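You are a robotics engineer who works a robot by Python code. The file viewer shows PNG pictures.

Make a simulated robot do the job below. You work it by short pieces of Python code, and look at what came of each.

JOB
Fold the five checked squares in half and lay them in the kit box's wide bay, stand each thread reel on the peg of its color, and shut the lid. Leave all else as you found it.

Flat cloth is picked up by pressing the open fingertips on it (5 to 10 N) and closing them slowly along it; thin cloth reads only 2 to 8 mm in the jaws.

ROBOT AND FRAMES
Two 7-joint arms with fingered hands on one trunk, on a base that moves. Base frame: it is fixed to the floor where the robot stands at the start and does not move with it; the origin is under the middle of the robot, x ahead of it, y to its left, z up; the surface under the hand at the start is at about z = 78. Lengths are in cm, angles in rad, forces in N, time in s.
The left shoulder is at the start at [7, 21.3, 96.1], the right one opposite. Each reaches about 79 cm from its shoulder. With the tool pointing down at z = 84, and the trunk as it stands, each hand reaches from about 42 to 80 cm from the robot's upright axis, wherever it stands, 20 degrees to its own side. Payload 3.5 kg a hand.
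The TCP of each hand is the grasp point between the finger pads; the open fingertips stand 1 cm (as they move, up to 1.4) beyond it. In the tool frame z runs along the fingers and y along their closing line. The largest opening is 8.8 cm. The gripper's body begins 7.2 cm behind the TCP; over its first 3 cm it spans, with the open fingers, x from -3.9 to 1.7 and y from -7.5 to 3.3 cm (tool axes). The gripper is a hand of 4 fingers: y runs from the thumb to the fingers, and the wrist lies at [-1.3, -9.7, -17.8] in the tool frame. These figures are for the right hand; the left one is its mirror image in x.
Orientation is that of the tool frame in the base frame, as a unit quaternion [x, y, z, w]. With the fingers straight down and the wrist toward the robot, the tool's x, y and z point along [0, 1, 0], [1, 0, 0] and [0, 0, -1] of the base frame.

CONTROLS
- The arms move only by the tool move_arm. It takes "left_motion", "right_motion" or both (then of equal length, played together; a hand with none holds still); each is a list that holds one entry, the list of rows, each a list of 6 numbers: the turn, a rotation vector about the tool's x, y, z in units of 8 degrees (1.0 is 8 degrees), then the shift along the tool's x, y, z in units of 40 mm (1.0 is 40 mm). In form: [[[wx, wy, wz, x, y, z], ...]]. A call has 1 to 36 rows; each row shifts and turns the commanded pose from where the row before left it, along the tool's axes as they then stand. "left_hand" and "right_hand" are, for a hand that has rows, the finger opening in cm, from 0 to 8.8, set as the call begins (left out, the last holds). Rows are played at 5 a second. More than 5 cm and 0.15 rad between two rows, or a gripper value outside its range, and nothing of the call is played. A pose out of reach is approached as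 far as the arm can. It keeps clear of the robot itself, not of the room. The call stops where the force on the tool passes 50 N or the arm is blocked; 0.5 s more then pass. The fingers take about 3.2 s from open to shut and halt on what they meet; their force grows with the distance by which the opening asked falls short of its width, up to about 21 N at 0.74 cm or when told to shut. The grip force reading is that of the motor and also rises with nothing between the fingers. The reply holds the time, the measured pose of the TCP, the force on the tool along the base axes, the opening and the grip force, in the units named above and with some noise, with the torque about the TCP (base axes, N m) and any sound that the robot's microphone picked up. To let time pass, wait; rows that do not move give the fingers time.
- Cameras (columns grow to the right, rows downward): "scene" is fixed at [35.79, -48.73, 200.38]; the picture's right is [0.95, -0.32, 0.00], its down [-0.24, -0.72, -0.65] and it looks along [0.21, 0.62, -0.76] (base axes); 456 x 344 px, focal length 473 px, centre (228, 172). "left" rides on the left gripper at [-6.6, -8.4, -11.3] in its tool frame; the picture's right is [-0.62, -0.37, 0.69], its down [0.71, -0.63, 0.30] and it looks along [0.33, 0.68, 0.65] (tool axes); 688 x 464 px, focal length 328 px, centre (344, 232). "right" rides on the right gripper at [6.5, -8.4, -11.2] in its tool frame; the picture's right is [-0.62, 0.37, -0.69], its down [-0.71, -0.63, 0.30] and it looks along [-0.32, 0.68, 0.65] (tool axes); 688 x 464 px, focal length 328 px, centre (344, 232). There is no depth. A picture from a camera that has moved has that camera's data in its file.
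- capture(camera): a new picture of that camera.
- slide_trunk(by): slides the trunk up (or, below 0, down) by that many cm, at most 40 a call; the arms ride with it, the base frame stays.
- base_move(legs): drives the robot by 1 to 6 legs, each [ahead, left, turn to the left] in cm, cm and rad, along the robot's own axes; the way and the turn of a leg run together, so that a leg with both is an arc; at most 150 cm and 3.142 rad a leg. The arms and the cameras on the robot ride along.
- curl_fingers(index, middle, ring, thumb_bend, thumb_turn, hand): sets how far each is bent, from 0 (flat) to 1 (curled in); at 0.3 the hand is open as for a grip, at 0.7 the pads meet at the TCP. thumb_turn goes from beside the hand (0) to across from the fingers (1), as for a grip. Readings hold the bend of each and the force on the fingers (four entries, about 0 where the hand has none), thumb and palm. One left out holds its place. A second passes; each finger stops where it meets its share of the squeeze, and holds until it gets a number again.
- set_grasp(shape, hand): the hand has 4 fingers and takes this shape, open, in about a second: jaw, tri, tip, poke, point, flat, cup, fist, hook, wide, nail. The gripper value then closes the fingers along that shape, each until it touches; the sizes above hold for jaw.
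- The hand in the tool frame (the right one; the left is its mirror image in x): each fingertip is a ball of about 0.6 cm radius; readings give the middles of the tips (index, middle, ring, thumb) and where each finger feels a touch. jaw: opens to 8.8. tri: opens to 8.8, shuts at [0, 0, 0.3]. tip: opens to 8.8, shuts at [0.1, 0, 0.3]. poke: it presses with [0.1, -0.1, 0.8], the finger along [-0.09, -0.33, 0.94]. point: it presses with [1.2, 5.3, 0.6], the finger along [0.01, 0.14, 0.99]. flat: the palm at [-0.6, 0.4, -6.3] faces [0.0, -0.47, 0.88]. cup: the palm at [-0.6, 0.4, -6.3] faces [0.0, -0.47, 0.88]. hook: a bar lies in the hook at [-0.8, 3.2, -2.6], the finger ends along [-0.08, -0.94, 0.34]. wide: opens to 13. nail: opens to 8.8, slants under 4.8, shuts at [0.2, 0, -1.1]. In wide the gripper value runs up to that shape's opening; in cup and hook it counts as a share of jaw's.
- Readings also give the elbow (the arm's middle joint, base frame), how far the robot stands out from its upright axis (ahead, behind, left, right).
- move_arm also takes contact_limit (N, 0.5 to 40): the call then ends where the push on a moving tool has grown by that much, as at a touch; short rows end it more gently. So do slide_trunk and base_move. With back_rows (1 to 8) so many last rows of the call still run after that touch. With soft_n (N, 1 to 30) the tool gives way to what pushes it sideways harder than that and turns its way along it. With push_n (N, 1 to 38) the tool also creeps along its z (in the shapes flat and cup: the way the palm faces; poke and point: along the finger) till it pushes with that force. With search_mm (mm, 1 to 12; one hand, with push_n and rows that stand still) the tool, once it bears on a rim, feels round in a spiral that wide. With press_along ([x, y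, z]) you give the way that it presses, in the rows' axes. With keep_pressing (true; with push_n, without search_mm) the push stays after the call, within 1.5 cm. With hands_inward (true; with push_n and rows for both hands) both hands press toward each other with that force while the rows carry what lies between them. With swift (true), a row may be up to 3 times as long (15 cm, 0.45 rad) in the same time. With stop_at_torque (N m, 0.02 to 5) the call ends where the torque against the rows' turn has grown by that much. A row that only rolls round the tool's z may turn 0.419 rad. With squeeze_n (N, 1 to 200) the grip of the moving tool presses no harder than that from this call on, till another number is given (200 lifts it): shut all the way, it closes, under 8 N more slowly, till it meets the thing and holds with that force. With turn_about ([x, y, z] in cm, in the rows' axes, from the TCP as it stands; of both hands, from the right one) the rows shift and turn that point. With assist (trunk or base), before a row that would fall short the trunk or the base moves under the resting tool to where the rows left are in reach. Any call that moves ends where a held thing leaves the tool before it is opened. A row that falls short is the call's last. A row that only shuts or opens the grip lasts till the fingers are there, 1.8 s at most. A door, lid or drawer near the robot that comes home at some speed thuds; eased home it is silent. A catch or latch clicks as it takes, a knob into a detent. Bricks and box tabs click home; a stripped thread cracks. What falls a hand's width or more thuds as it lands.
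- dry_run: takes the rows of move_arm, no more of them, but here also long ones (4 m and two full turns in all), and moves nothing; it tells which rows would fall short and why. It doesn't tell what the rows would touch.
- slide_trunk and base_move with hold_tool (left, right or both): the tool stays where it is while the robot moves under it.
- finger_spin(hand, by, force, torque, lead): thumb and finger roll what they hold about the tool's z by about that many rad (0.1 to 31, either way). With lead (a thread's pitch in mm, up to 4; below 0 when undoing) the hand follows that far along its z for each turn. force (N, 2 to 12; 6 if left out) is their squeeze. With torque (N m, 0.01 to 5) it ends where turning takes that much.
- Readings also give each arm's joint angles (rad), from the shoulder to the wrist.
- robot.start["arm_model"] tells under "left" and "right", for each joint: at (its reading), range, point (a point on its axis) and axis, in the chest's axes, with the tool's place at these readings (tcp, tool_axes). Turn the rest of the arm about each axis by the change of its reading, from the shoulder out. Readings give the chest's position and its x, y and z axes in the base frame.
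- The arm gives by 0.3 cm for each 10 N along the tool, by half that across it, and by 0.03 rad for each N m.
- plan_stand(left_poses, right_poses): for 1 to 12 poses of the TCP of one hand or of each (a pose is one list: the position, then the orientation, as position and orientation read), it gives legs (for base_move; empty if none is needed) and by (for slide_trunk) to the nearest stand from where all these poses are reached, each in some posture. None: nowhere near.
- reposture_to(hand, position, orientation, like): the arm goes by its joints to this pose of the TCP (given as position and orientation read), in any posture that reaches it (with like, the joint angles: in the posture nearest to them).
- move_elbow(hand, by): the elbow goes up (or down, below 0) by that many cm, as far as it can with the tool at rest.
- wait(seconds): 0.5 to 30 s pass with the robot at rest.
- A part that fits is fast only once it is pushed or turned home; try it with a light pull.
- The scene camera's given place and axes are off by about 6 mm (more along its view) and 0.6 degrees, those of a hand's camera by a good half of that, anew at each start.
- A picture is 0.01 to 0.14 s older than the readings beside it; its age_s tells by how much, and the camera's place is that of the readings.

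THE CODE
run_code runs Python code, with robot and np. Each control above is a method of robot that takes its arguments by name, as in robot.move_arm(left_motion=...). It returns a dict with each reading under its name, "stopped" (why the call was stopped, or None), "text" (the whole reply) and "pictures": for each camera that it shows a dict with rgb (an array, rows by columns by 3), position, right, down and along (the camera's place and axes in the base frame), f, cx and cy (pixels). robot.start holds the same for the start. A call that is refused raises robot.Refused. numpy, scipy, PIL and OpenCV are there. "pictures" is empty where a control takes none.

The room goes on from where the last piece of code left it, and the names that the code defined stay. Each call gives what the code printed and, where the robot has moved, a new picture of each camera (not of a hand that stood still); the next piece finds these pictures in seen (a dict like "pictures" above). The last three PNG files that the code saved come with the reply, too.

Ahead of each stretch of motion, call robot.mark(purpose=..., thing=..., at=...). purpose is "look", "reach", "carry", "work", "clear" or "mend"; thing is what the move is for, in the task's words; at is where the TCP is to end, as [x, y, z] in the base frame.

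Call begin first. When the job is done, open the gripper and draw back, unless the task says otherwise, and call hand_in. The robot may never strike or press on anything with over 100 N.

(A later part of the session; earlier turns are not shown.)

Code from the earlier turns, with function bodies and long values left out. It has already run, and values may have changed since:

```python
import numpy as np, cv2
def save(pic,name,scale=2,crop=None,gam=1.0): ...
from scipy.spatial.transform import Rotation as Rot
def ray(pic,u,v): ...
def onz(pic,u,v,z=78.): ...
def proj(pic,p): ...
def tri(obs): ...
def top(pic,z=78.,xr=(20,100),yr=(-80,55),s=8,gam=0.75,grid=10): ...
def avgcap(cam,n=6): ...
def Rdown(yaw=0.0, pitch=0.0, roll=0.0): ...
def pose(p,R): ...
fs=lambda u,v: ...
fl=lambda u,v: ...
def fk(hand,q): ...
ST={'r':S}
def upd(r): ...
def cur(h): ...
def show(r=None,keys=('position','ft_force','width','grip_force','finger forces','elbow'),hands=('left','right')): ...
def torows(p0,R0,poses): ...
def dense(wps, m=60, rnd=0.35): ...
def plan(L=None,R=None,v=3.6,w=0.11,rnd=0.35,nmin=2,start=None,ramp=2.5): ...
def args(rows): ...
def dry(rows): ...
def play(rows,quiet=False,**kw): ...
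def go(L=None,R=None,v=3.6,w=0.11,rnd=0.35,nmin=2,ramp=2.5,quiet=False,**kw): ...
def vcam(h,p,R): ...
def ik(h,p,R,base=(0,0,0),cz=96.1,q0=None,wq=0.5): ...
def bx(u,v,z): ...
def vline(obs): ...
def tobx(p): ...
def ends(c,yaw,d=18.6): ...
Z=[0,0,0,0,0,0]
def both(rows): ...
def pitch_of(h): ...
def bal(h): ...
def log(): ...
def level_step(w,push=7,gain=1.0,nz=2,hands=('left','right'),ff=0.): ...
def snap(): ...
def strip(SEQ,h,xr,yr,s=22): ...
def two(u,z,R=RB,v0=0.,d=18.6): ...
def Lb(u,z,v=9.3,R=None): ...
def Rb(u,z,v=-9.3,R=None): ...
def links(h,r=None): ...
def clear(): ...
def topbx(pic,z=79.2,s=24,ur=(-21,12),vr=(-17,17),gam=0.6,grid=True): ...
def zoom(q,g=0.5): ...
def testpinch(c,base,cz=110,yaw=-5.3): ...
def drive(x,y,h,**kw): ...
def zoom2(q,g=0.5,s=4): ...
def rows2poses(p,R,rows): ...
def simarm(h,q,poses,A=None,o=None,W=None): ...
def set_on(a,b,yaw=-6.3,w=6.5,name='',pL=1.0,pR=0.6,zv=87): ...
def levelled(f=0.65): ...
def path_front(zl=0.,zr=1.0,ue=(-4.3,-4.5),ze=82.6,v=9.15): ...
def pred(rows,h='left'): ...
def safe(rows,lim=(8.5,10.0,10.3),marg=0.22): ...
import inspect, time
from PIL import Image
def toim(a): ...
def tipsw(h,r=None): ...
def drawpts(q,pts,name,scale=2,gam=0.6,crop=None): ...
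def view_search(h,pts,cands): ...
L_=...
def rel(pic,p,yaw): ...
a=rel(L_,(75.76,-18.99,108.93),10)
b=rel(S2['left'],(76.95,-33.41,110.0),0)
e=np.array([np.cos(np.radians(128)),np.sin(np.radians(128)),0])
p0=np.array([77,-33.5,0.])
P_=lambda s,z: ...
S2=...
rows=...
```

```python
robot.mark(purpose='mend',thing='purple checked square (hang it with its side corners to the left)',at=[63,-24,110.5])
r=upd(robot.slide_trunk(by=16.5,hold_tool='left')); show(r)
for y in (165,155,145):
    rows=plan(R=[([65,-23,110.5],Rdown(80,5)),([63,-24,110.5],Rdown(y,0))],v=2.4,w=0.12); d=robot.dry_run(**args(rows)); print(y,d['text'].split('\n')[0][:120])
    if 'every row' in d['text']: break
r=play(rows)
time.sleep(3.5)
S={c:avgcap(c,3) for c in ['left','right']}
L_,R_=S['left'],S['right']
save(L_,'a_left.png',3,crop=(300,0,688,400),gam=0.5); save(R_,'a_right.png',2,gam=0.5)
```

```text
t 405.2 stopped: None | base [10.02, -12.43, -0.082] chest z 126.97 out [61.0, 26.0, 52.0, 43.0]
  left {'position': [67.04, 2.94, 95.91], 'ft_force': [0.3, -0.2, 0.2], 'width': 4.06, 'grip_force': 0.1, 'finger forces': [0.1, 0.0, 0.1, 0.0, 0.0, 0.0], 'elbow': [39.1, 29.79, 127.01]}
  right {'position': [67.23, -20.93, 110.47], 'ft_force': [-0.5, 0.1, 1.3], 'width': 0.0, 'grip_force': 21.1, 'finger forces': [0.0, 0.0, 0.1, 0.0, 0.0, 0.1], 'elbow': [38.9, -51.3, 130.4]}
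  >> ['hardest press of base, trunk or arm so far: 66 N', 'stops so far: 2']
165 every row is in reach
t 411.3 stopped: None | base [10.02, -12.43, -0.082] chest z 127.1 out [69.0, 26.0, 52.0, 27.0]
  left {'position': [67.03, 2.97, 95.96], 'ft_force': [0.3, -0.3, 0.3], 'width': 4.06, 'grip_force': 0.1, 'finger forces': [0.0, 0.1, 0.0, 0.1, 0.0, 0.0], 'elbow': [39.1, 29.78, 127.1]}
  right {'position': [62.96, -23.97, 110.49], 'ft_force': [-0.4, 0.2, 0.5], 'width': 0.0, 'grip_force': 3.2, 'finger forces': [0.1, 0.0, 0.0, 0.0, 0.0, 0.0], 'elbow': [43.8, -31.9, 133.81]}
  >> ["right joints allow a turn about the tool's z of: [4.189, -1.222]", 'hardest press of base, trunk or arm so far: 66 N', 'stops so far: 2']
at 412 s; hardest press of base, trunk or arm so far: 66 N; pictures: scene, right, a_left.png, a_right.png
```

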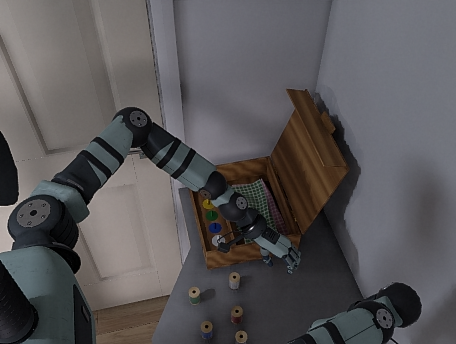

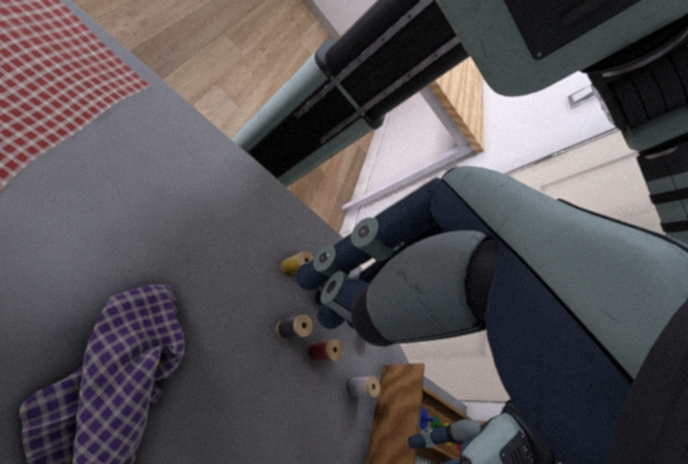

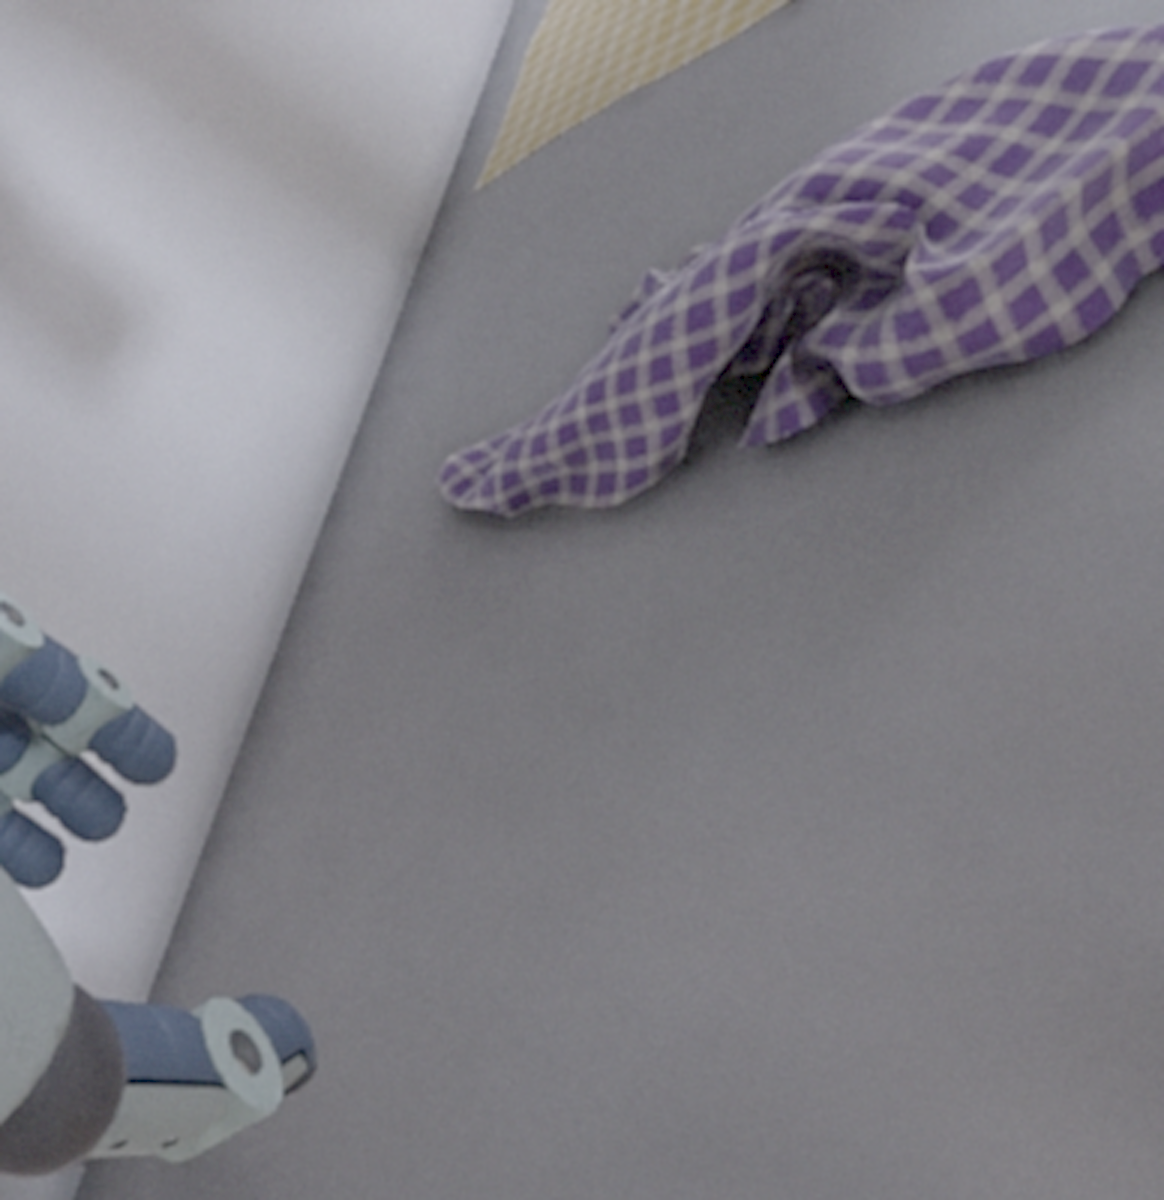

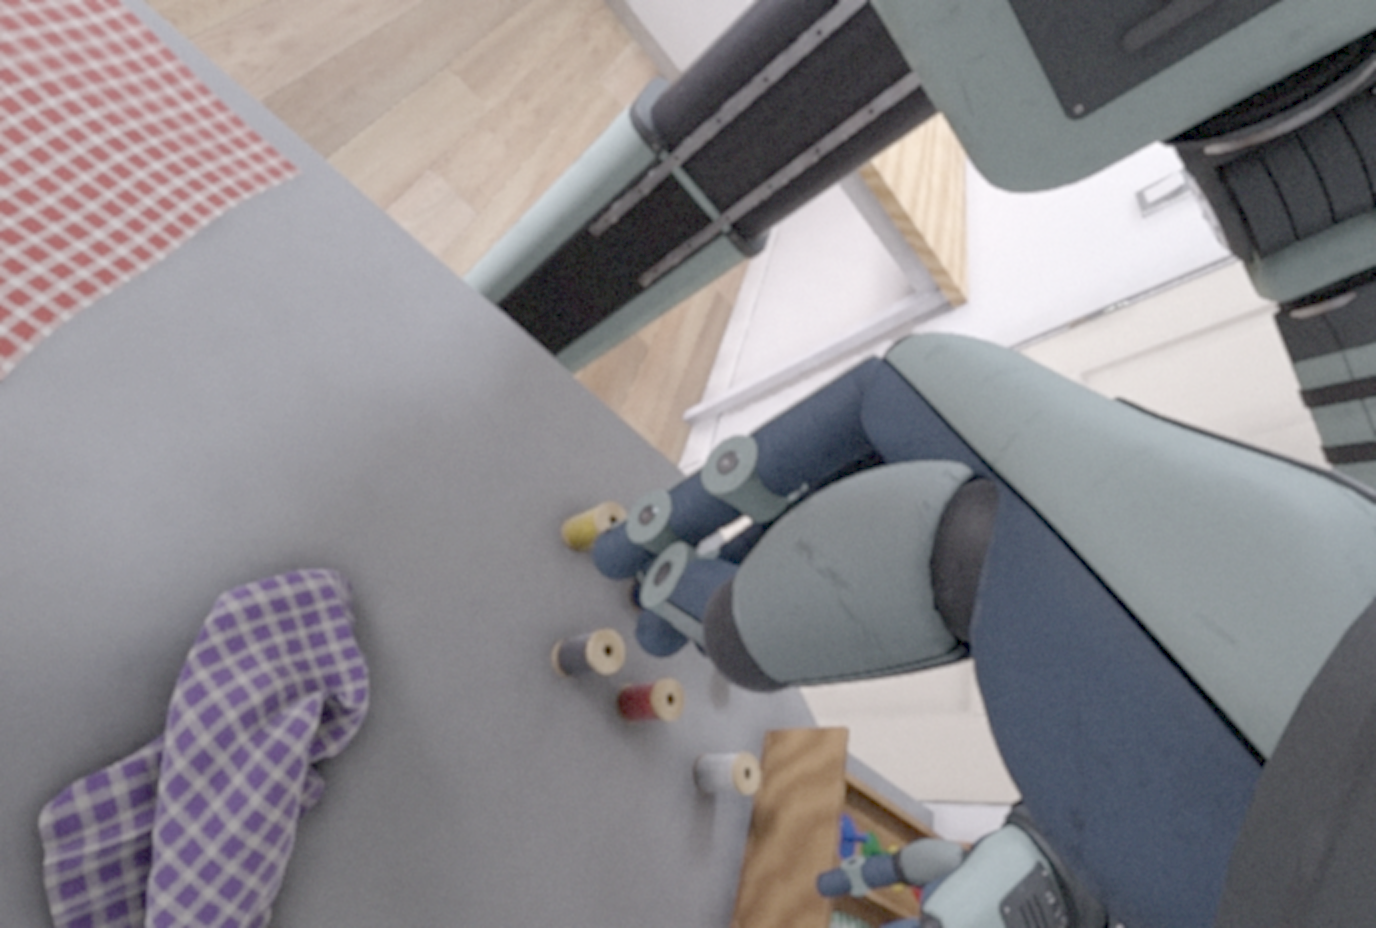

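```python
S_drop=S
robot.mark(purpose='mend',thing='purple checked square (it slipped; come back over it)',at=[58,-30,97])
rows=plan(R=[([62,-27,108],Rdown(90,0)),([57,-33,104],Rdown(20,-8))],L=[([66,0,96],Rdown(-42,5)),([62,-2,97],Rdown(-38,-3))],v=2.6,w=0.13)
if safe(rows): r=play(rows,right_hand=3.5)
S={c:avgcap(c,5) for c in ['left','right']}
L_,R_=S['left'],S['right']
save(L_,'a_left.png',4,crop=(360,0,688,280),gam=0.5); save(R_,'a_right.png',4,crop=(0,0,340,320),gam=0.5)
ims=[top(p,z=79.5,xr=(50,86),yr=(-36,-8),s=20,gam=0.6,grid=5) for p in (L_,R_,S_drop['right'])]
Image.fromarray(np.hstack(ims)).save('t_l.png')
```

```text
pred max v [ -4.8 -15.1 -18.9] end q [ 1.82  0.75  0.98  1.87  0.59  0.23 -1.12] least margin 0.64 at j4
t 417.8 stopped: None | base [10.02, -12.43, -0.082] chest z 127.2 out [57.0, 26.0, 47.0, 47.0]
  left {'position': [61.98, -2.07, 96.98], 'ft_force': [0.3, -0.1, 0.2], 'width': 4.06, 'grip_force': 0.0, 'finger forces': [0.1, 0.0, 0.0, 0.1, 0.0, 0.0], 'elbow': [43.11, 24.5, 131.61]}
  right {'position': [57.07, -32.98, 103.96], 'ft_force': [-0.5, -0.4, -0.4], 'width': 3.2, 'grip_force': 0.0, 'finger forces': [0.1, 0.0, 0.0, 0.0, 0.0, 0.0], 'elbow': [34.29, -53.79, 138.02]}
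  >> ["left joints allow a turn about the tool's z of: [3.316, -2.443]", "right joints allow a turn about the tool's z of: [2.269, -3.491]", 'hardest press of base, trunk or arm so far: 66 N', 'stops so far: 2']
at 418 s; hardest press of base, trunk or arm so far: 66 N; pictures: scene, right, left, a_left.png, a_right.png, t_l.png
```

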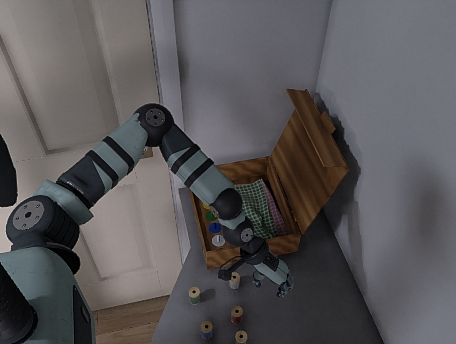

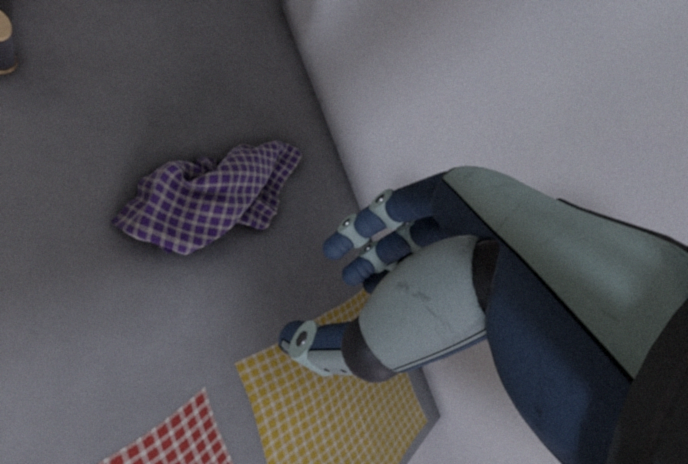

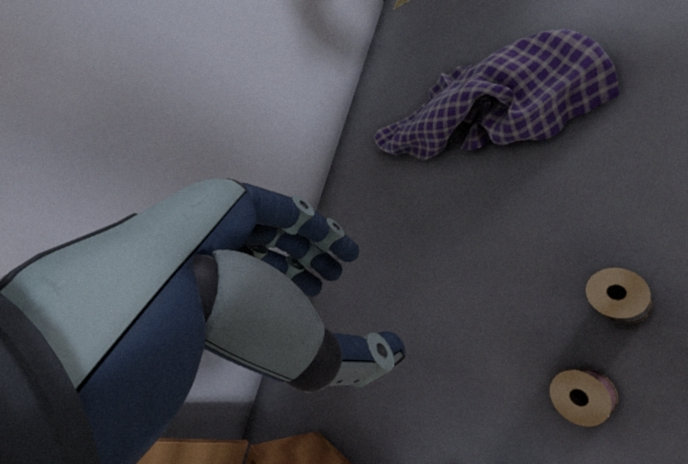

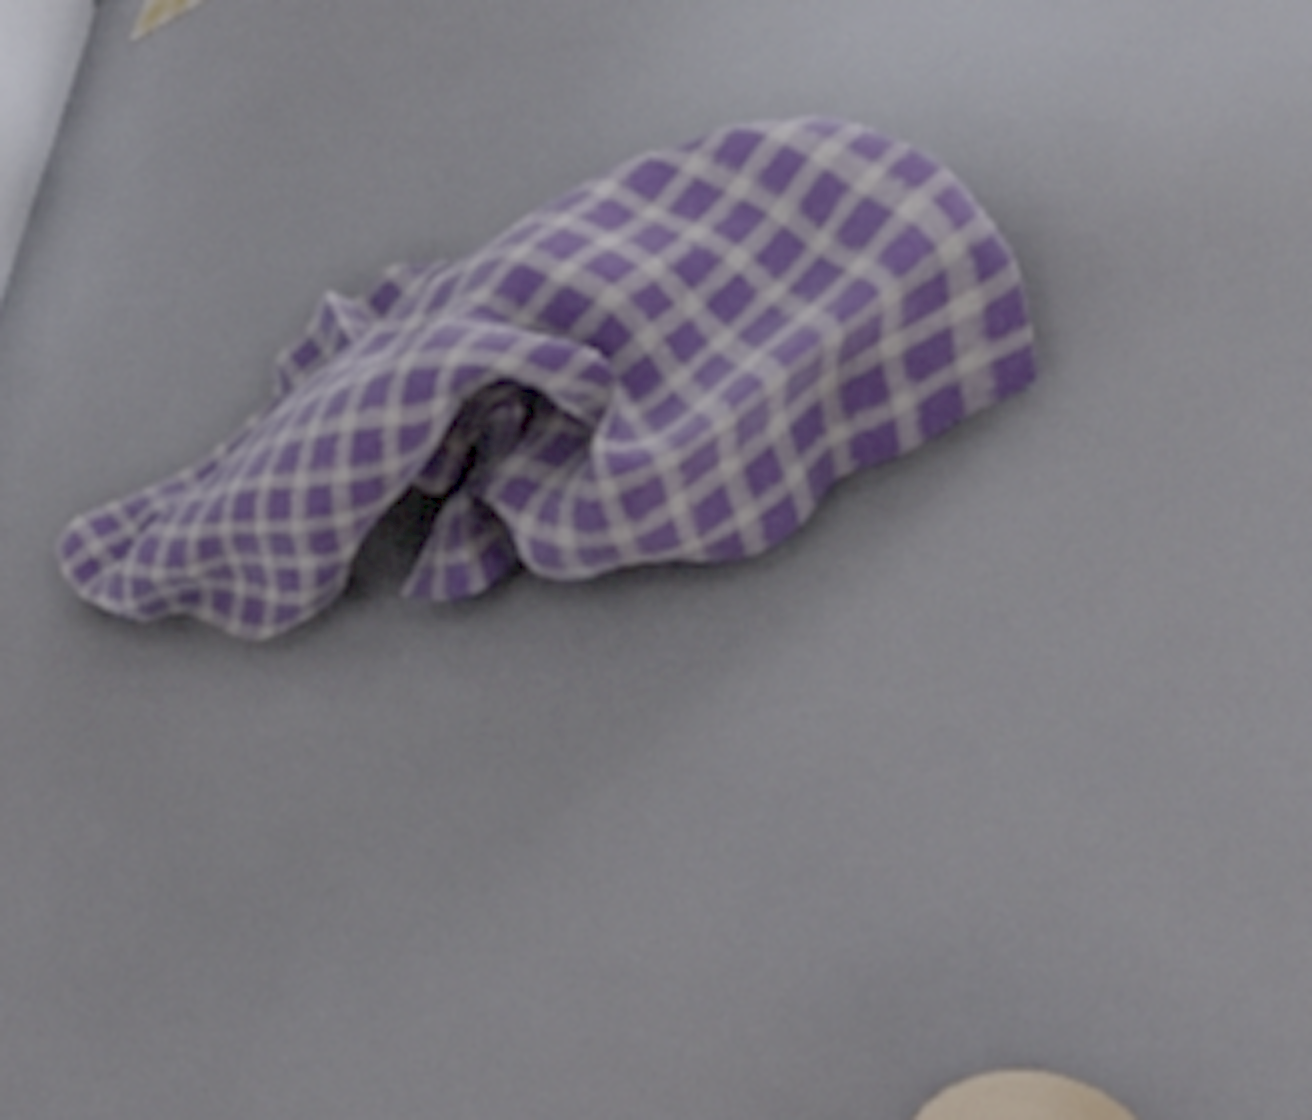

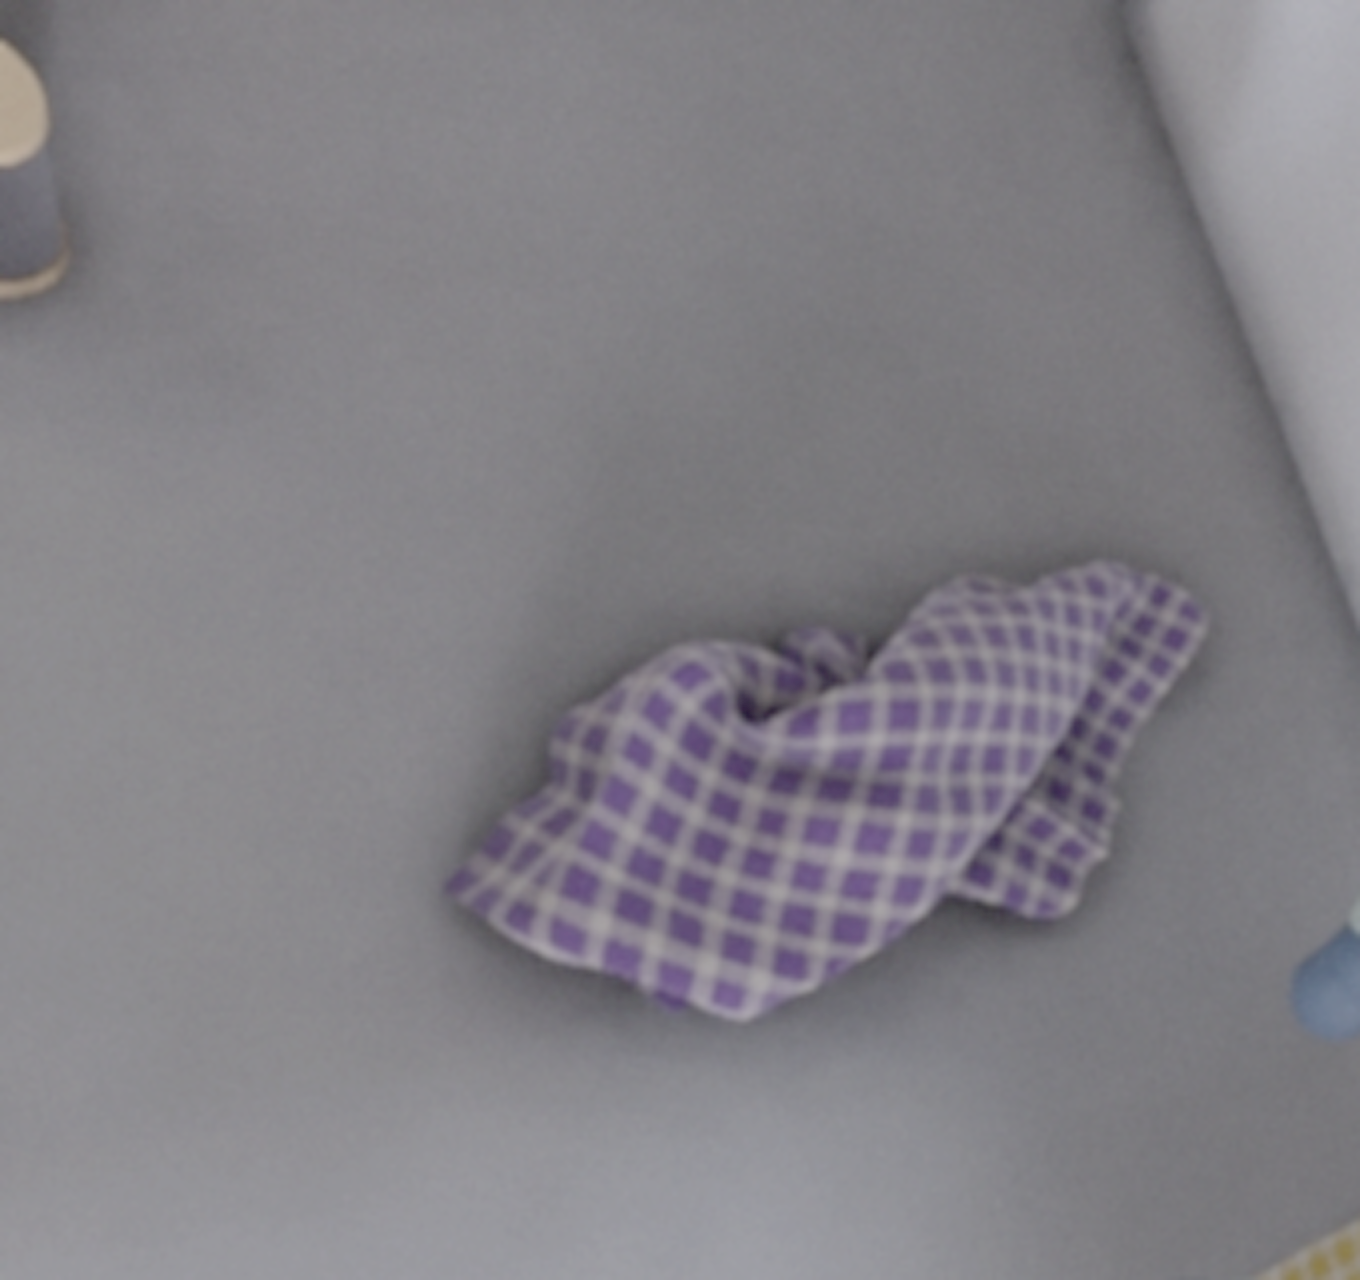

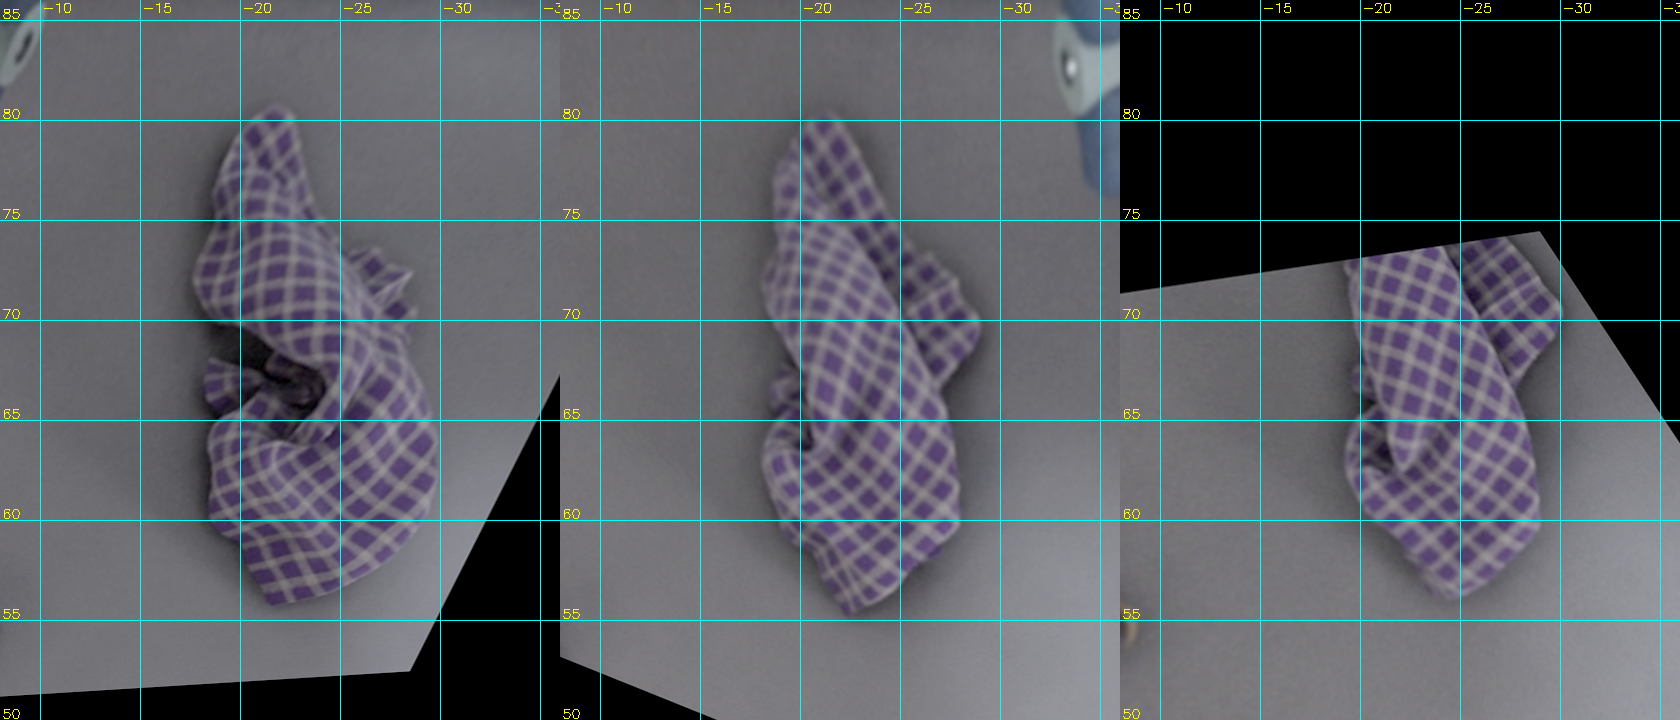

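```python
robot.mark(purpose='mend',thing='purple checked square (reach its left flap)',at=[66,-12,87])
r=upd(robot.slide_trunk(by=-10)); show(r,keys=('position','elbow'))
rows=plan(L=[([67,-11,86],Rdown(-30,0))],R=[([62,-36,94],Rdown(25,-5))],v=2.0)
if safe(rows): r=play(rows)
S={c:avgcap(c,6) for c in ['left','right']}
L_,R_=S['left'],S['right']
save(L_,'a_left.png',4,crop=(370,0,688,300),gam=0.45); save(R_,'a_right.png',4,crop=(0,0,340,320),gam=0.5)
```

```text
t 419.6 stopped: None | base [10.02, -12.43, -0.082] chest z 117.21 out [57.0, 26.0, 47.0, 47.0]
  left {'position': [61.95, -2.0, 87.08], 'elbow': [43.0, 24.71, 121.3]}
  right {'position': [56.95, -32.96, 94.09], 'elbow': [34.3, -54.02, 127.8]}
  >> ['hardest press of base, trunk or arm so far: 66 N', 'stops so far: 2']
pred max v [ -9.8 -25.7 -28.7] end q [ 1.7   0.42  1.06  1.59  0.62  0.31 -0.9 ] least margin 0.65 at j4
t 421.6 stopped: None | base [10.02, -12.43, -0.082] chest z 117.19 out [62.0, 26.0, 38.0, 48.0]
  left {'position': [67.05, -11.06, 85.96], 'ft_force': [0.2, -0.1, 0.1], 'width': 4.06, 'grip_force': 0.0, 'finger forces': [0.0, 0.0, 0.0, 0.1, 0.0, 0.0], 'elbow': [47.29, 15.51, 119.9]}
  right {'position': [62.05, -36.03, 93.82], 'ft_force': [-0.6, -0.1, 0.3], 'width': 3.2, 'grip_force': 0.0, 'finger forces': [0.1, 0.0, 0.0, 0.0, 0.0, 0.0], 'elbow': [34.5, -54.4, 126.49]}
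  >> ["left joints allow a turn about the tool's z of: [1.745, -1.571]", "right joints allow a turn about the tool's z of: [2.269, -3.84]", 'hardest press of base, trunk or arm so far: 66 N', 'stops so far: 2']
at 422 s; hardest press of base, trunk or arm so far: 66 N; pictures: scene, right, left, a_left.png, a_right.png
```

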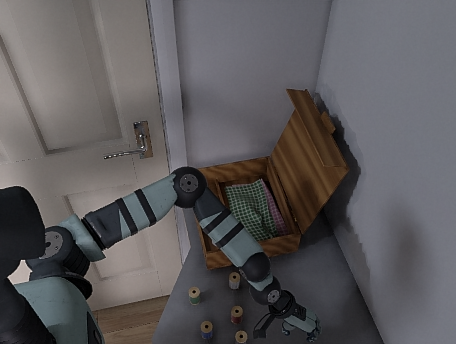

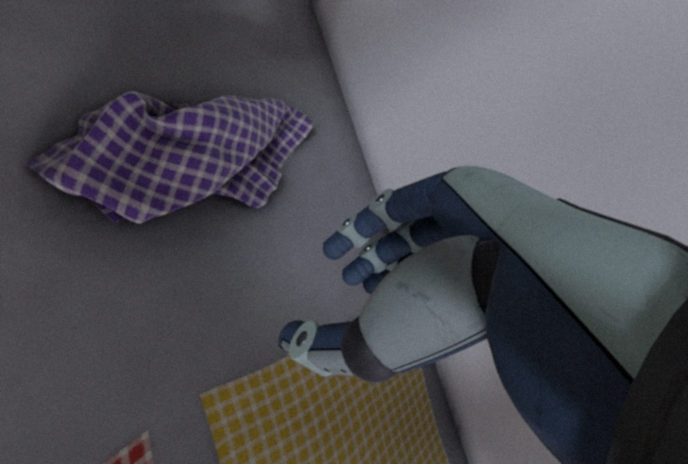

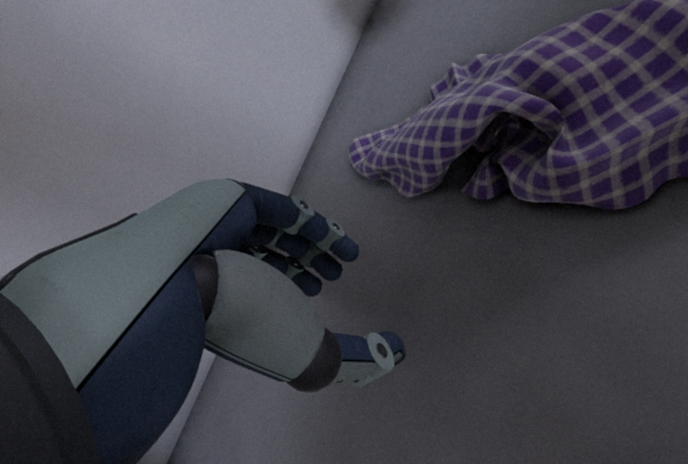

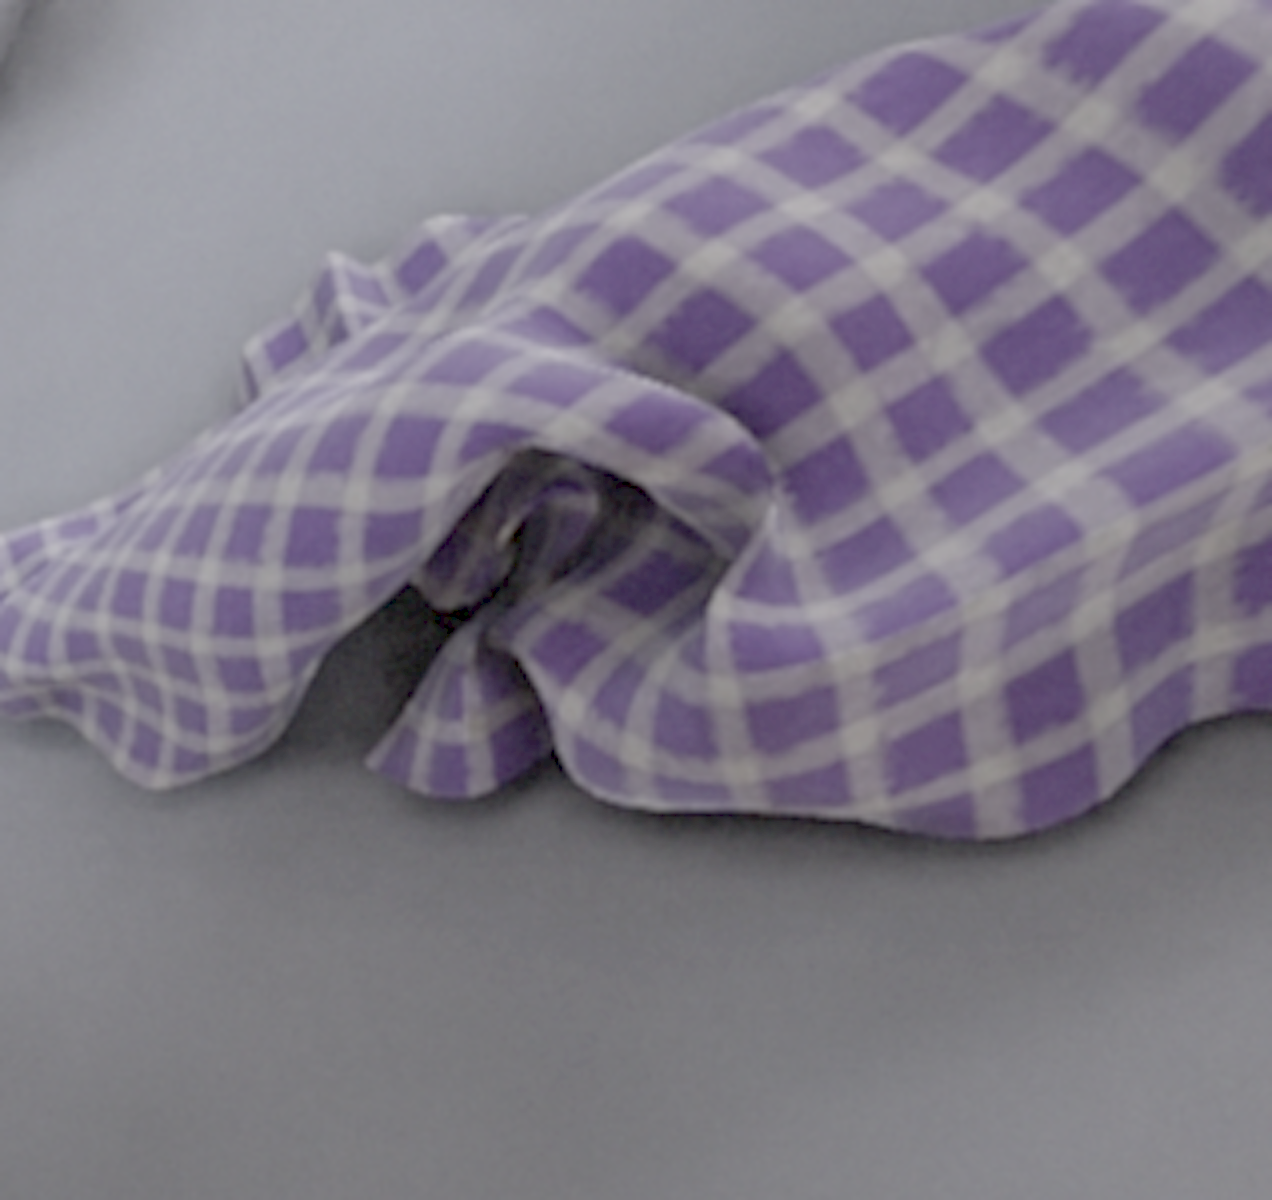

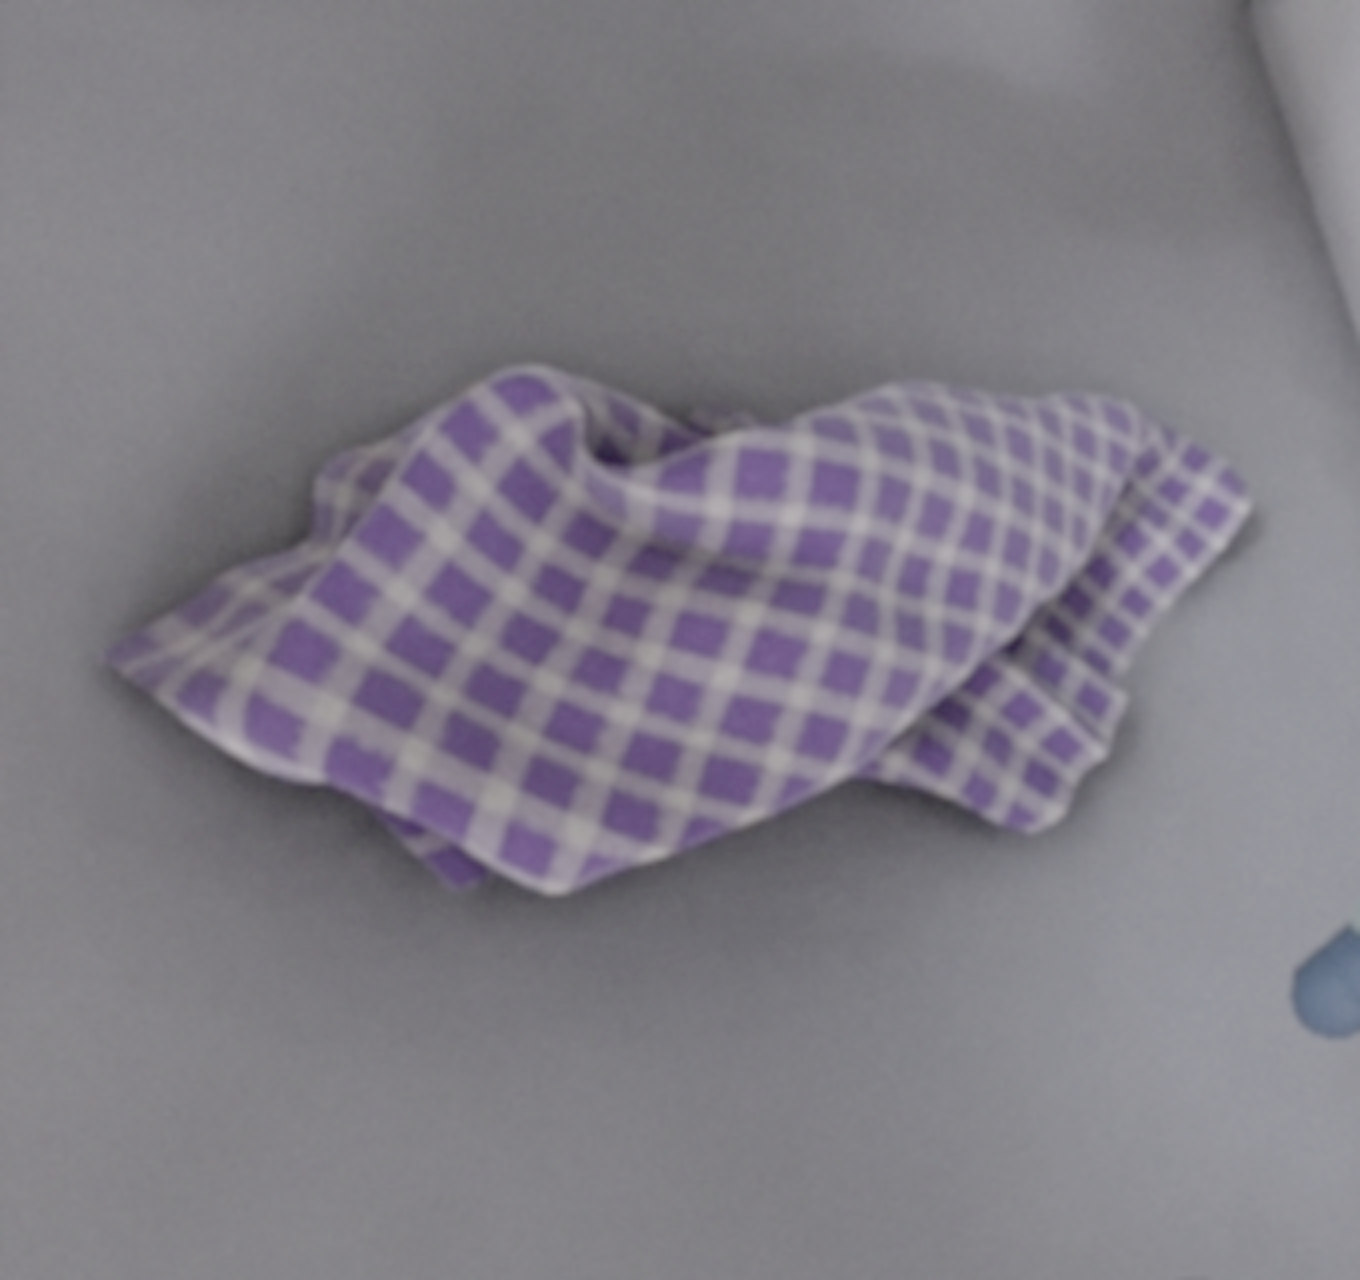

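```python
Lp=S_drop['left']
for n,uv in dict(tip=(462.5,192),mid=(485,199),rend=(508,187.5),apex=(489.5,156),dome9=(515,198),dome7=(580,205),far=(411,197),A=(350,152)).items():
    print(n,np.round(onz(L_,*uv,z=78.5),1),np.round(onz(L_,*uv,z=80),1))
print('tip',tri([(L_,462.5,192),(Lp,300+742/3,443/3)]))
print('apex',tri([(L_,489.5,156),(Lp,300+800/3,345/3)]))
print('A',tri([(L_,349,153),(R_,1252/4,505/4)]))
```

```text
tip [ 68.5 -19.1  78.5] [ 67.5 -18.6  80. ]
mid [ 66.8 -18.8  78.5] [ 66.  -18.3  80. ]
rend [ 65.7 -19.7  78.5] [ 65.  -19.1  80. ]
apex [ 67.5 -21.7  78.5] [ 66.7 -21.   80. ]
dome9 [ 65.1 -19.1  78.5] [ 64.4 -18.6  80. ]
dome7 [ 61.9 -19.1  78.5] [ 61.5 -18.6  80. ]
far [ 72.5 -18.3  78.5] [ 71.2 -17.8  80. ]
A [ 81.6 -21.8  78.5] [ 79.6 -21.1  80. ]
tip (array([ 68.57, -19.17,  78.34]), array([0.01, 0.01]))
apex (array([ 66.45, -20.89,  80.05]), array([0.17, 0.17]))
A (array([ 80.95, -21.52,  78.89]), array([0.11, 0.11]))
at 422 s; hardest press of base, trunk or arm so far: 66 N; pictures: none, as the robot has not moved
```

```python
robot.mark(purpose='mend',thing='purple checked square (pinch its side edge)',at=[67,-20.1,79.3])
RL=Rdown(-8,0.3)
rows=plan(L=[([67,-18.5,84.5],RL),([67,-19.9,82],RL),([67,-20.0,80.0],RL)],v=1.6)
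if safe(rows):
    r=play(rows,left_hand=3.7,quiet=True)
    r=upd(robot.move_arm(left_motion=[[Z]*4],push_n=5)); log()
    q=avgcap('left',2); save(q,'a0.png',4,crop=(280,160,520,420),gam=0.45)
```

```text
pred max v [-18.6 -35.2 -38. ] end q [ 1.51 -0.02  1.1   1.19  0.85  0.49 -0.42] least margin 0.39 at j2
t425.6 | l w3.71 z79.33 p0.7 F[0.0, -0.7, 3.5] y-2.6 f(2.40,0.31,0.32) th(-2.55,0.26) | r w3.20 z93.84 p-5.3 F[-0.4, -0.2, 0.2] y0.0 f(2.37,0.36,0.47) th(-2.53,0.26)
at 426 s; hardest press of base, trunk or arm so far: 66 N; pictures: scene, left, a0.png
```

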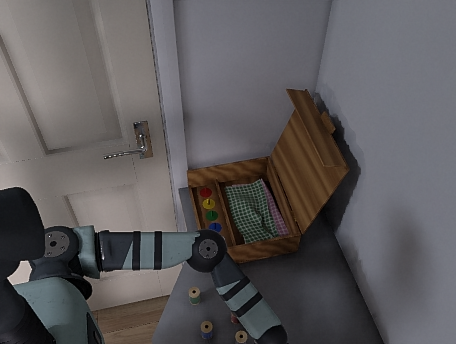

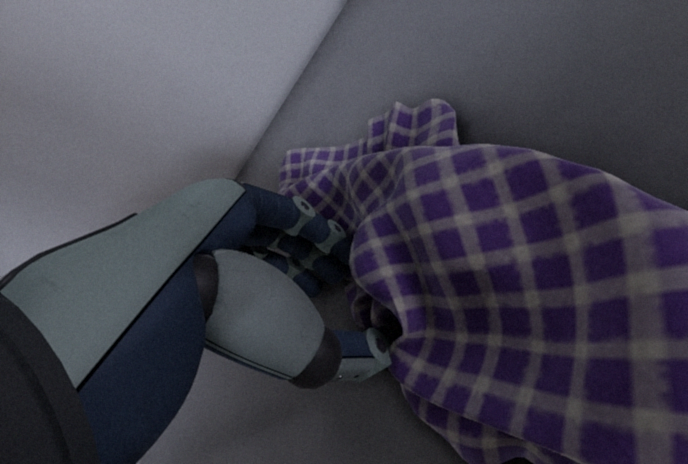

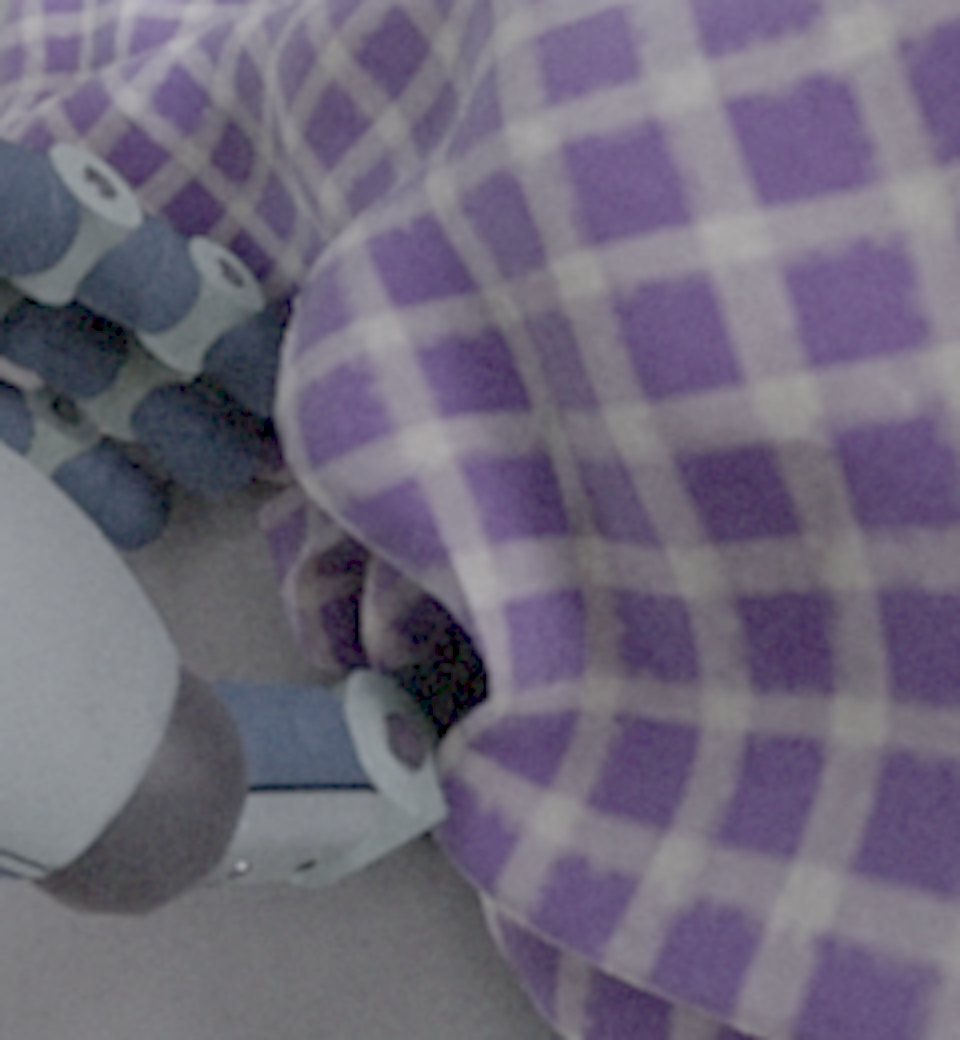

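```python
r=upd(robot.move_arm(left_motion=[[Z]*8],left_hand=0.0,push_n=4)); show(r,hands=('left',)); print(r['left_fingertips'])
q=avgcap('left',2); save(q,'a0.png',4,crop=(280,160,520,420),gam=0.45)
if not r['stopped']:
    r=go(L=[([67,-18.5,82.5],RL),([66.5,-11,85],RL)],v=1.4); print(r['left_fingertips'])
    S={c:avgcap(c,4) for c in ['left','right']}
    L_,R_=S['left'],S['right']
    save(L_,'a_left.png',3,crop=(280,0,688,464),gam=0.5); save(R_,'a_right.png',4,crop=(0,0,340,260),gam=0.5)
```

```text
t 429.3 stopped: None | base [10.02, -12.43, -0.082] chest z 117.13 out [61.0, 26.0, 27.0, 48.0]
  left {'position': [67.06, -19.9, 79.5], 'ft_force': [-0.1, -0.1, 3.6], 'width': 0.0, 'grip_force': 20.5, 'finger forces': [0.1, 0.0, 0.0, 0.1, 0.1, 0.0], 'elbow': [47.6, 2.69, 114.0]}
  >> ["left joints allow a turn about the tool's z of: [1.571, -0.698]", 'hardest press of base, trunk or arm so far: 66 N', 'stops so far: 2']
[[-0.62, 0.18, 0.27], [0.8, 0.13, 0.41], [2.28, -0.16, 0.02], [-0.03, -0.82, 0.31]]
t 432.2 stopped: None | base [10.02, -12.43, -0.082] chest z 117.08 out [60.0, 26.0, 35.0, 48.0]
  left {'position': [66.47, -11.04, 84.78], 'ft_force': [0.3, -0.2, 0.1], 'width': 0.0, 'grip_force': 21.3, 'finger forces': [0.0, 0.0, 0.0, 0.0, 0.1, 0.1], 'elbow': [48.0, 12.19, 118.8]}
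  right {'position': [62.06, -36.04, 93.81], 'ft_force': [-0.4, -0.3, -0.1], 'width': 3.2, 'grip_force': 0.0, 'finger forces': [0.0, 0.0, 0.1, 0.0, 0.0, 0.1], 'elbow': [34.5, -54.4, 126.49]}
  >> ["left joints allow a turn about the tool's z of: [2.269, -1.222]", 'hardest press of base, trunk or arm so far: 66 N', 'stops so far: 2']
[[-0.62, 0.18, 0.27], [0.85, -0.01, 0.4], [2.28, -0.16, 0.02], [-0.03, -0.82, 0.31]]
at 432 s; hardest press of base, trunk or arm so far: 66 N; pictures: scene, left, a0.png, a_left.png, a_right.png
```

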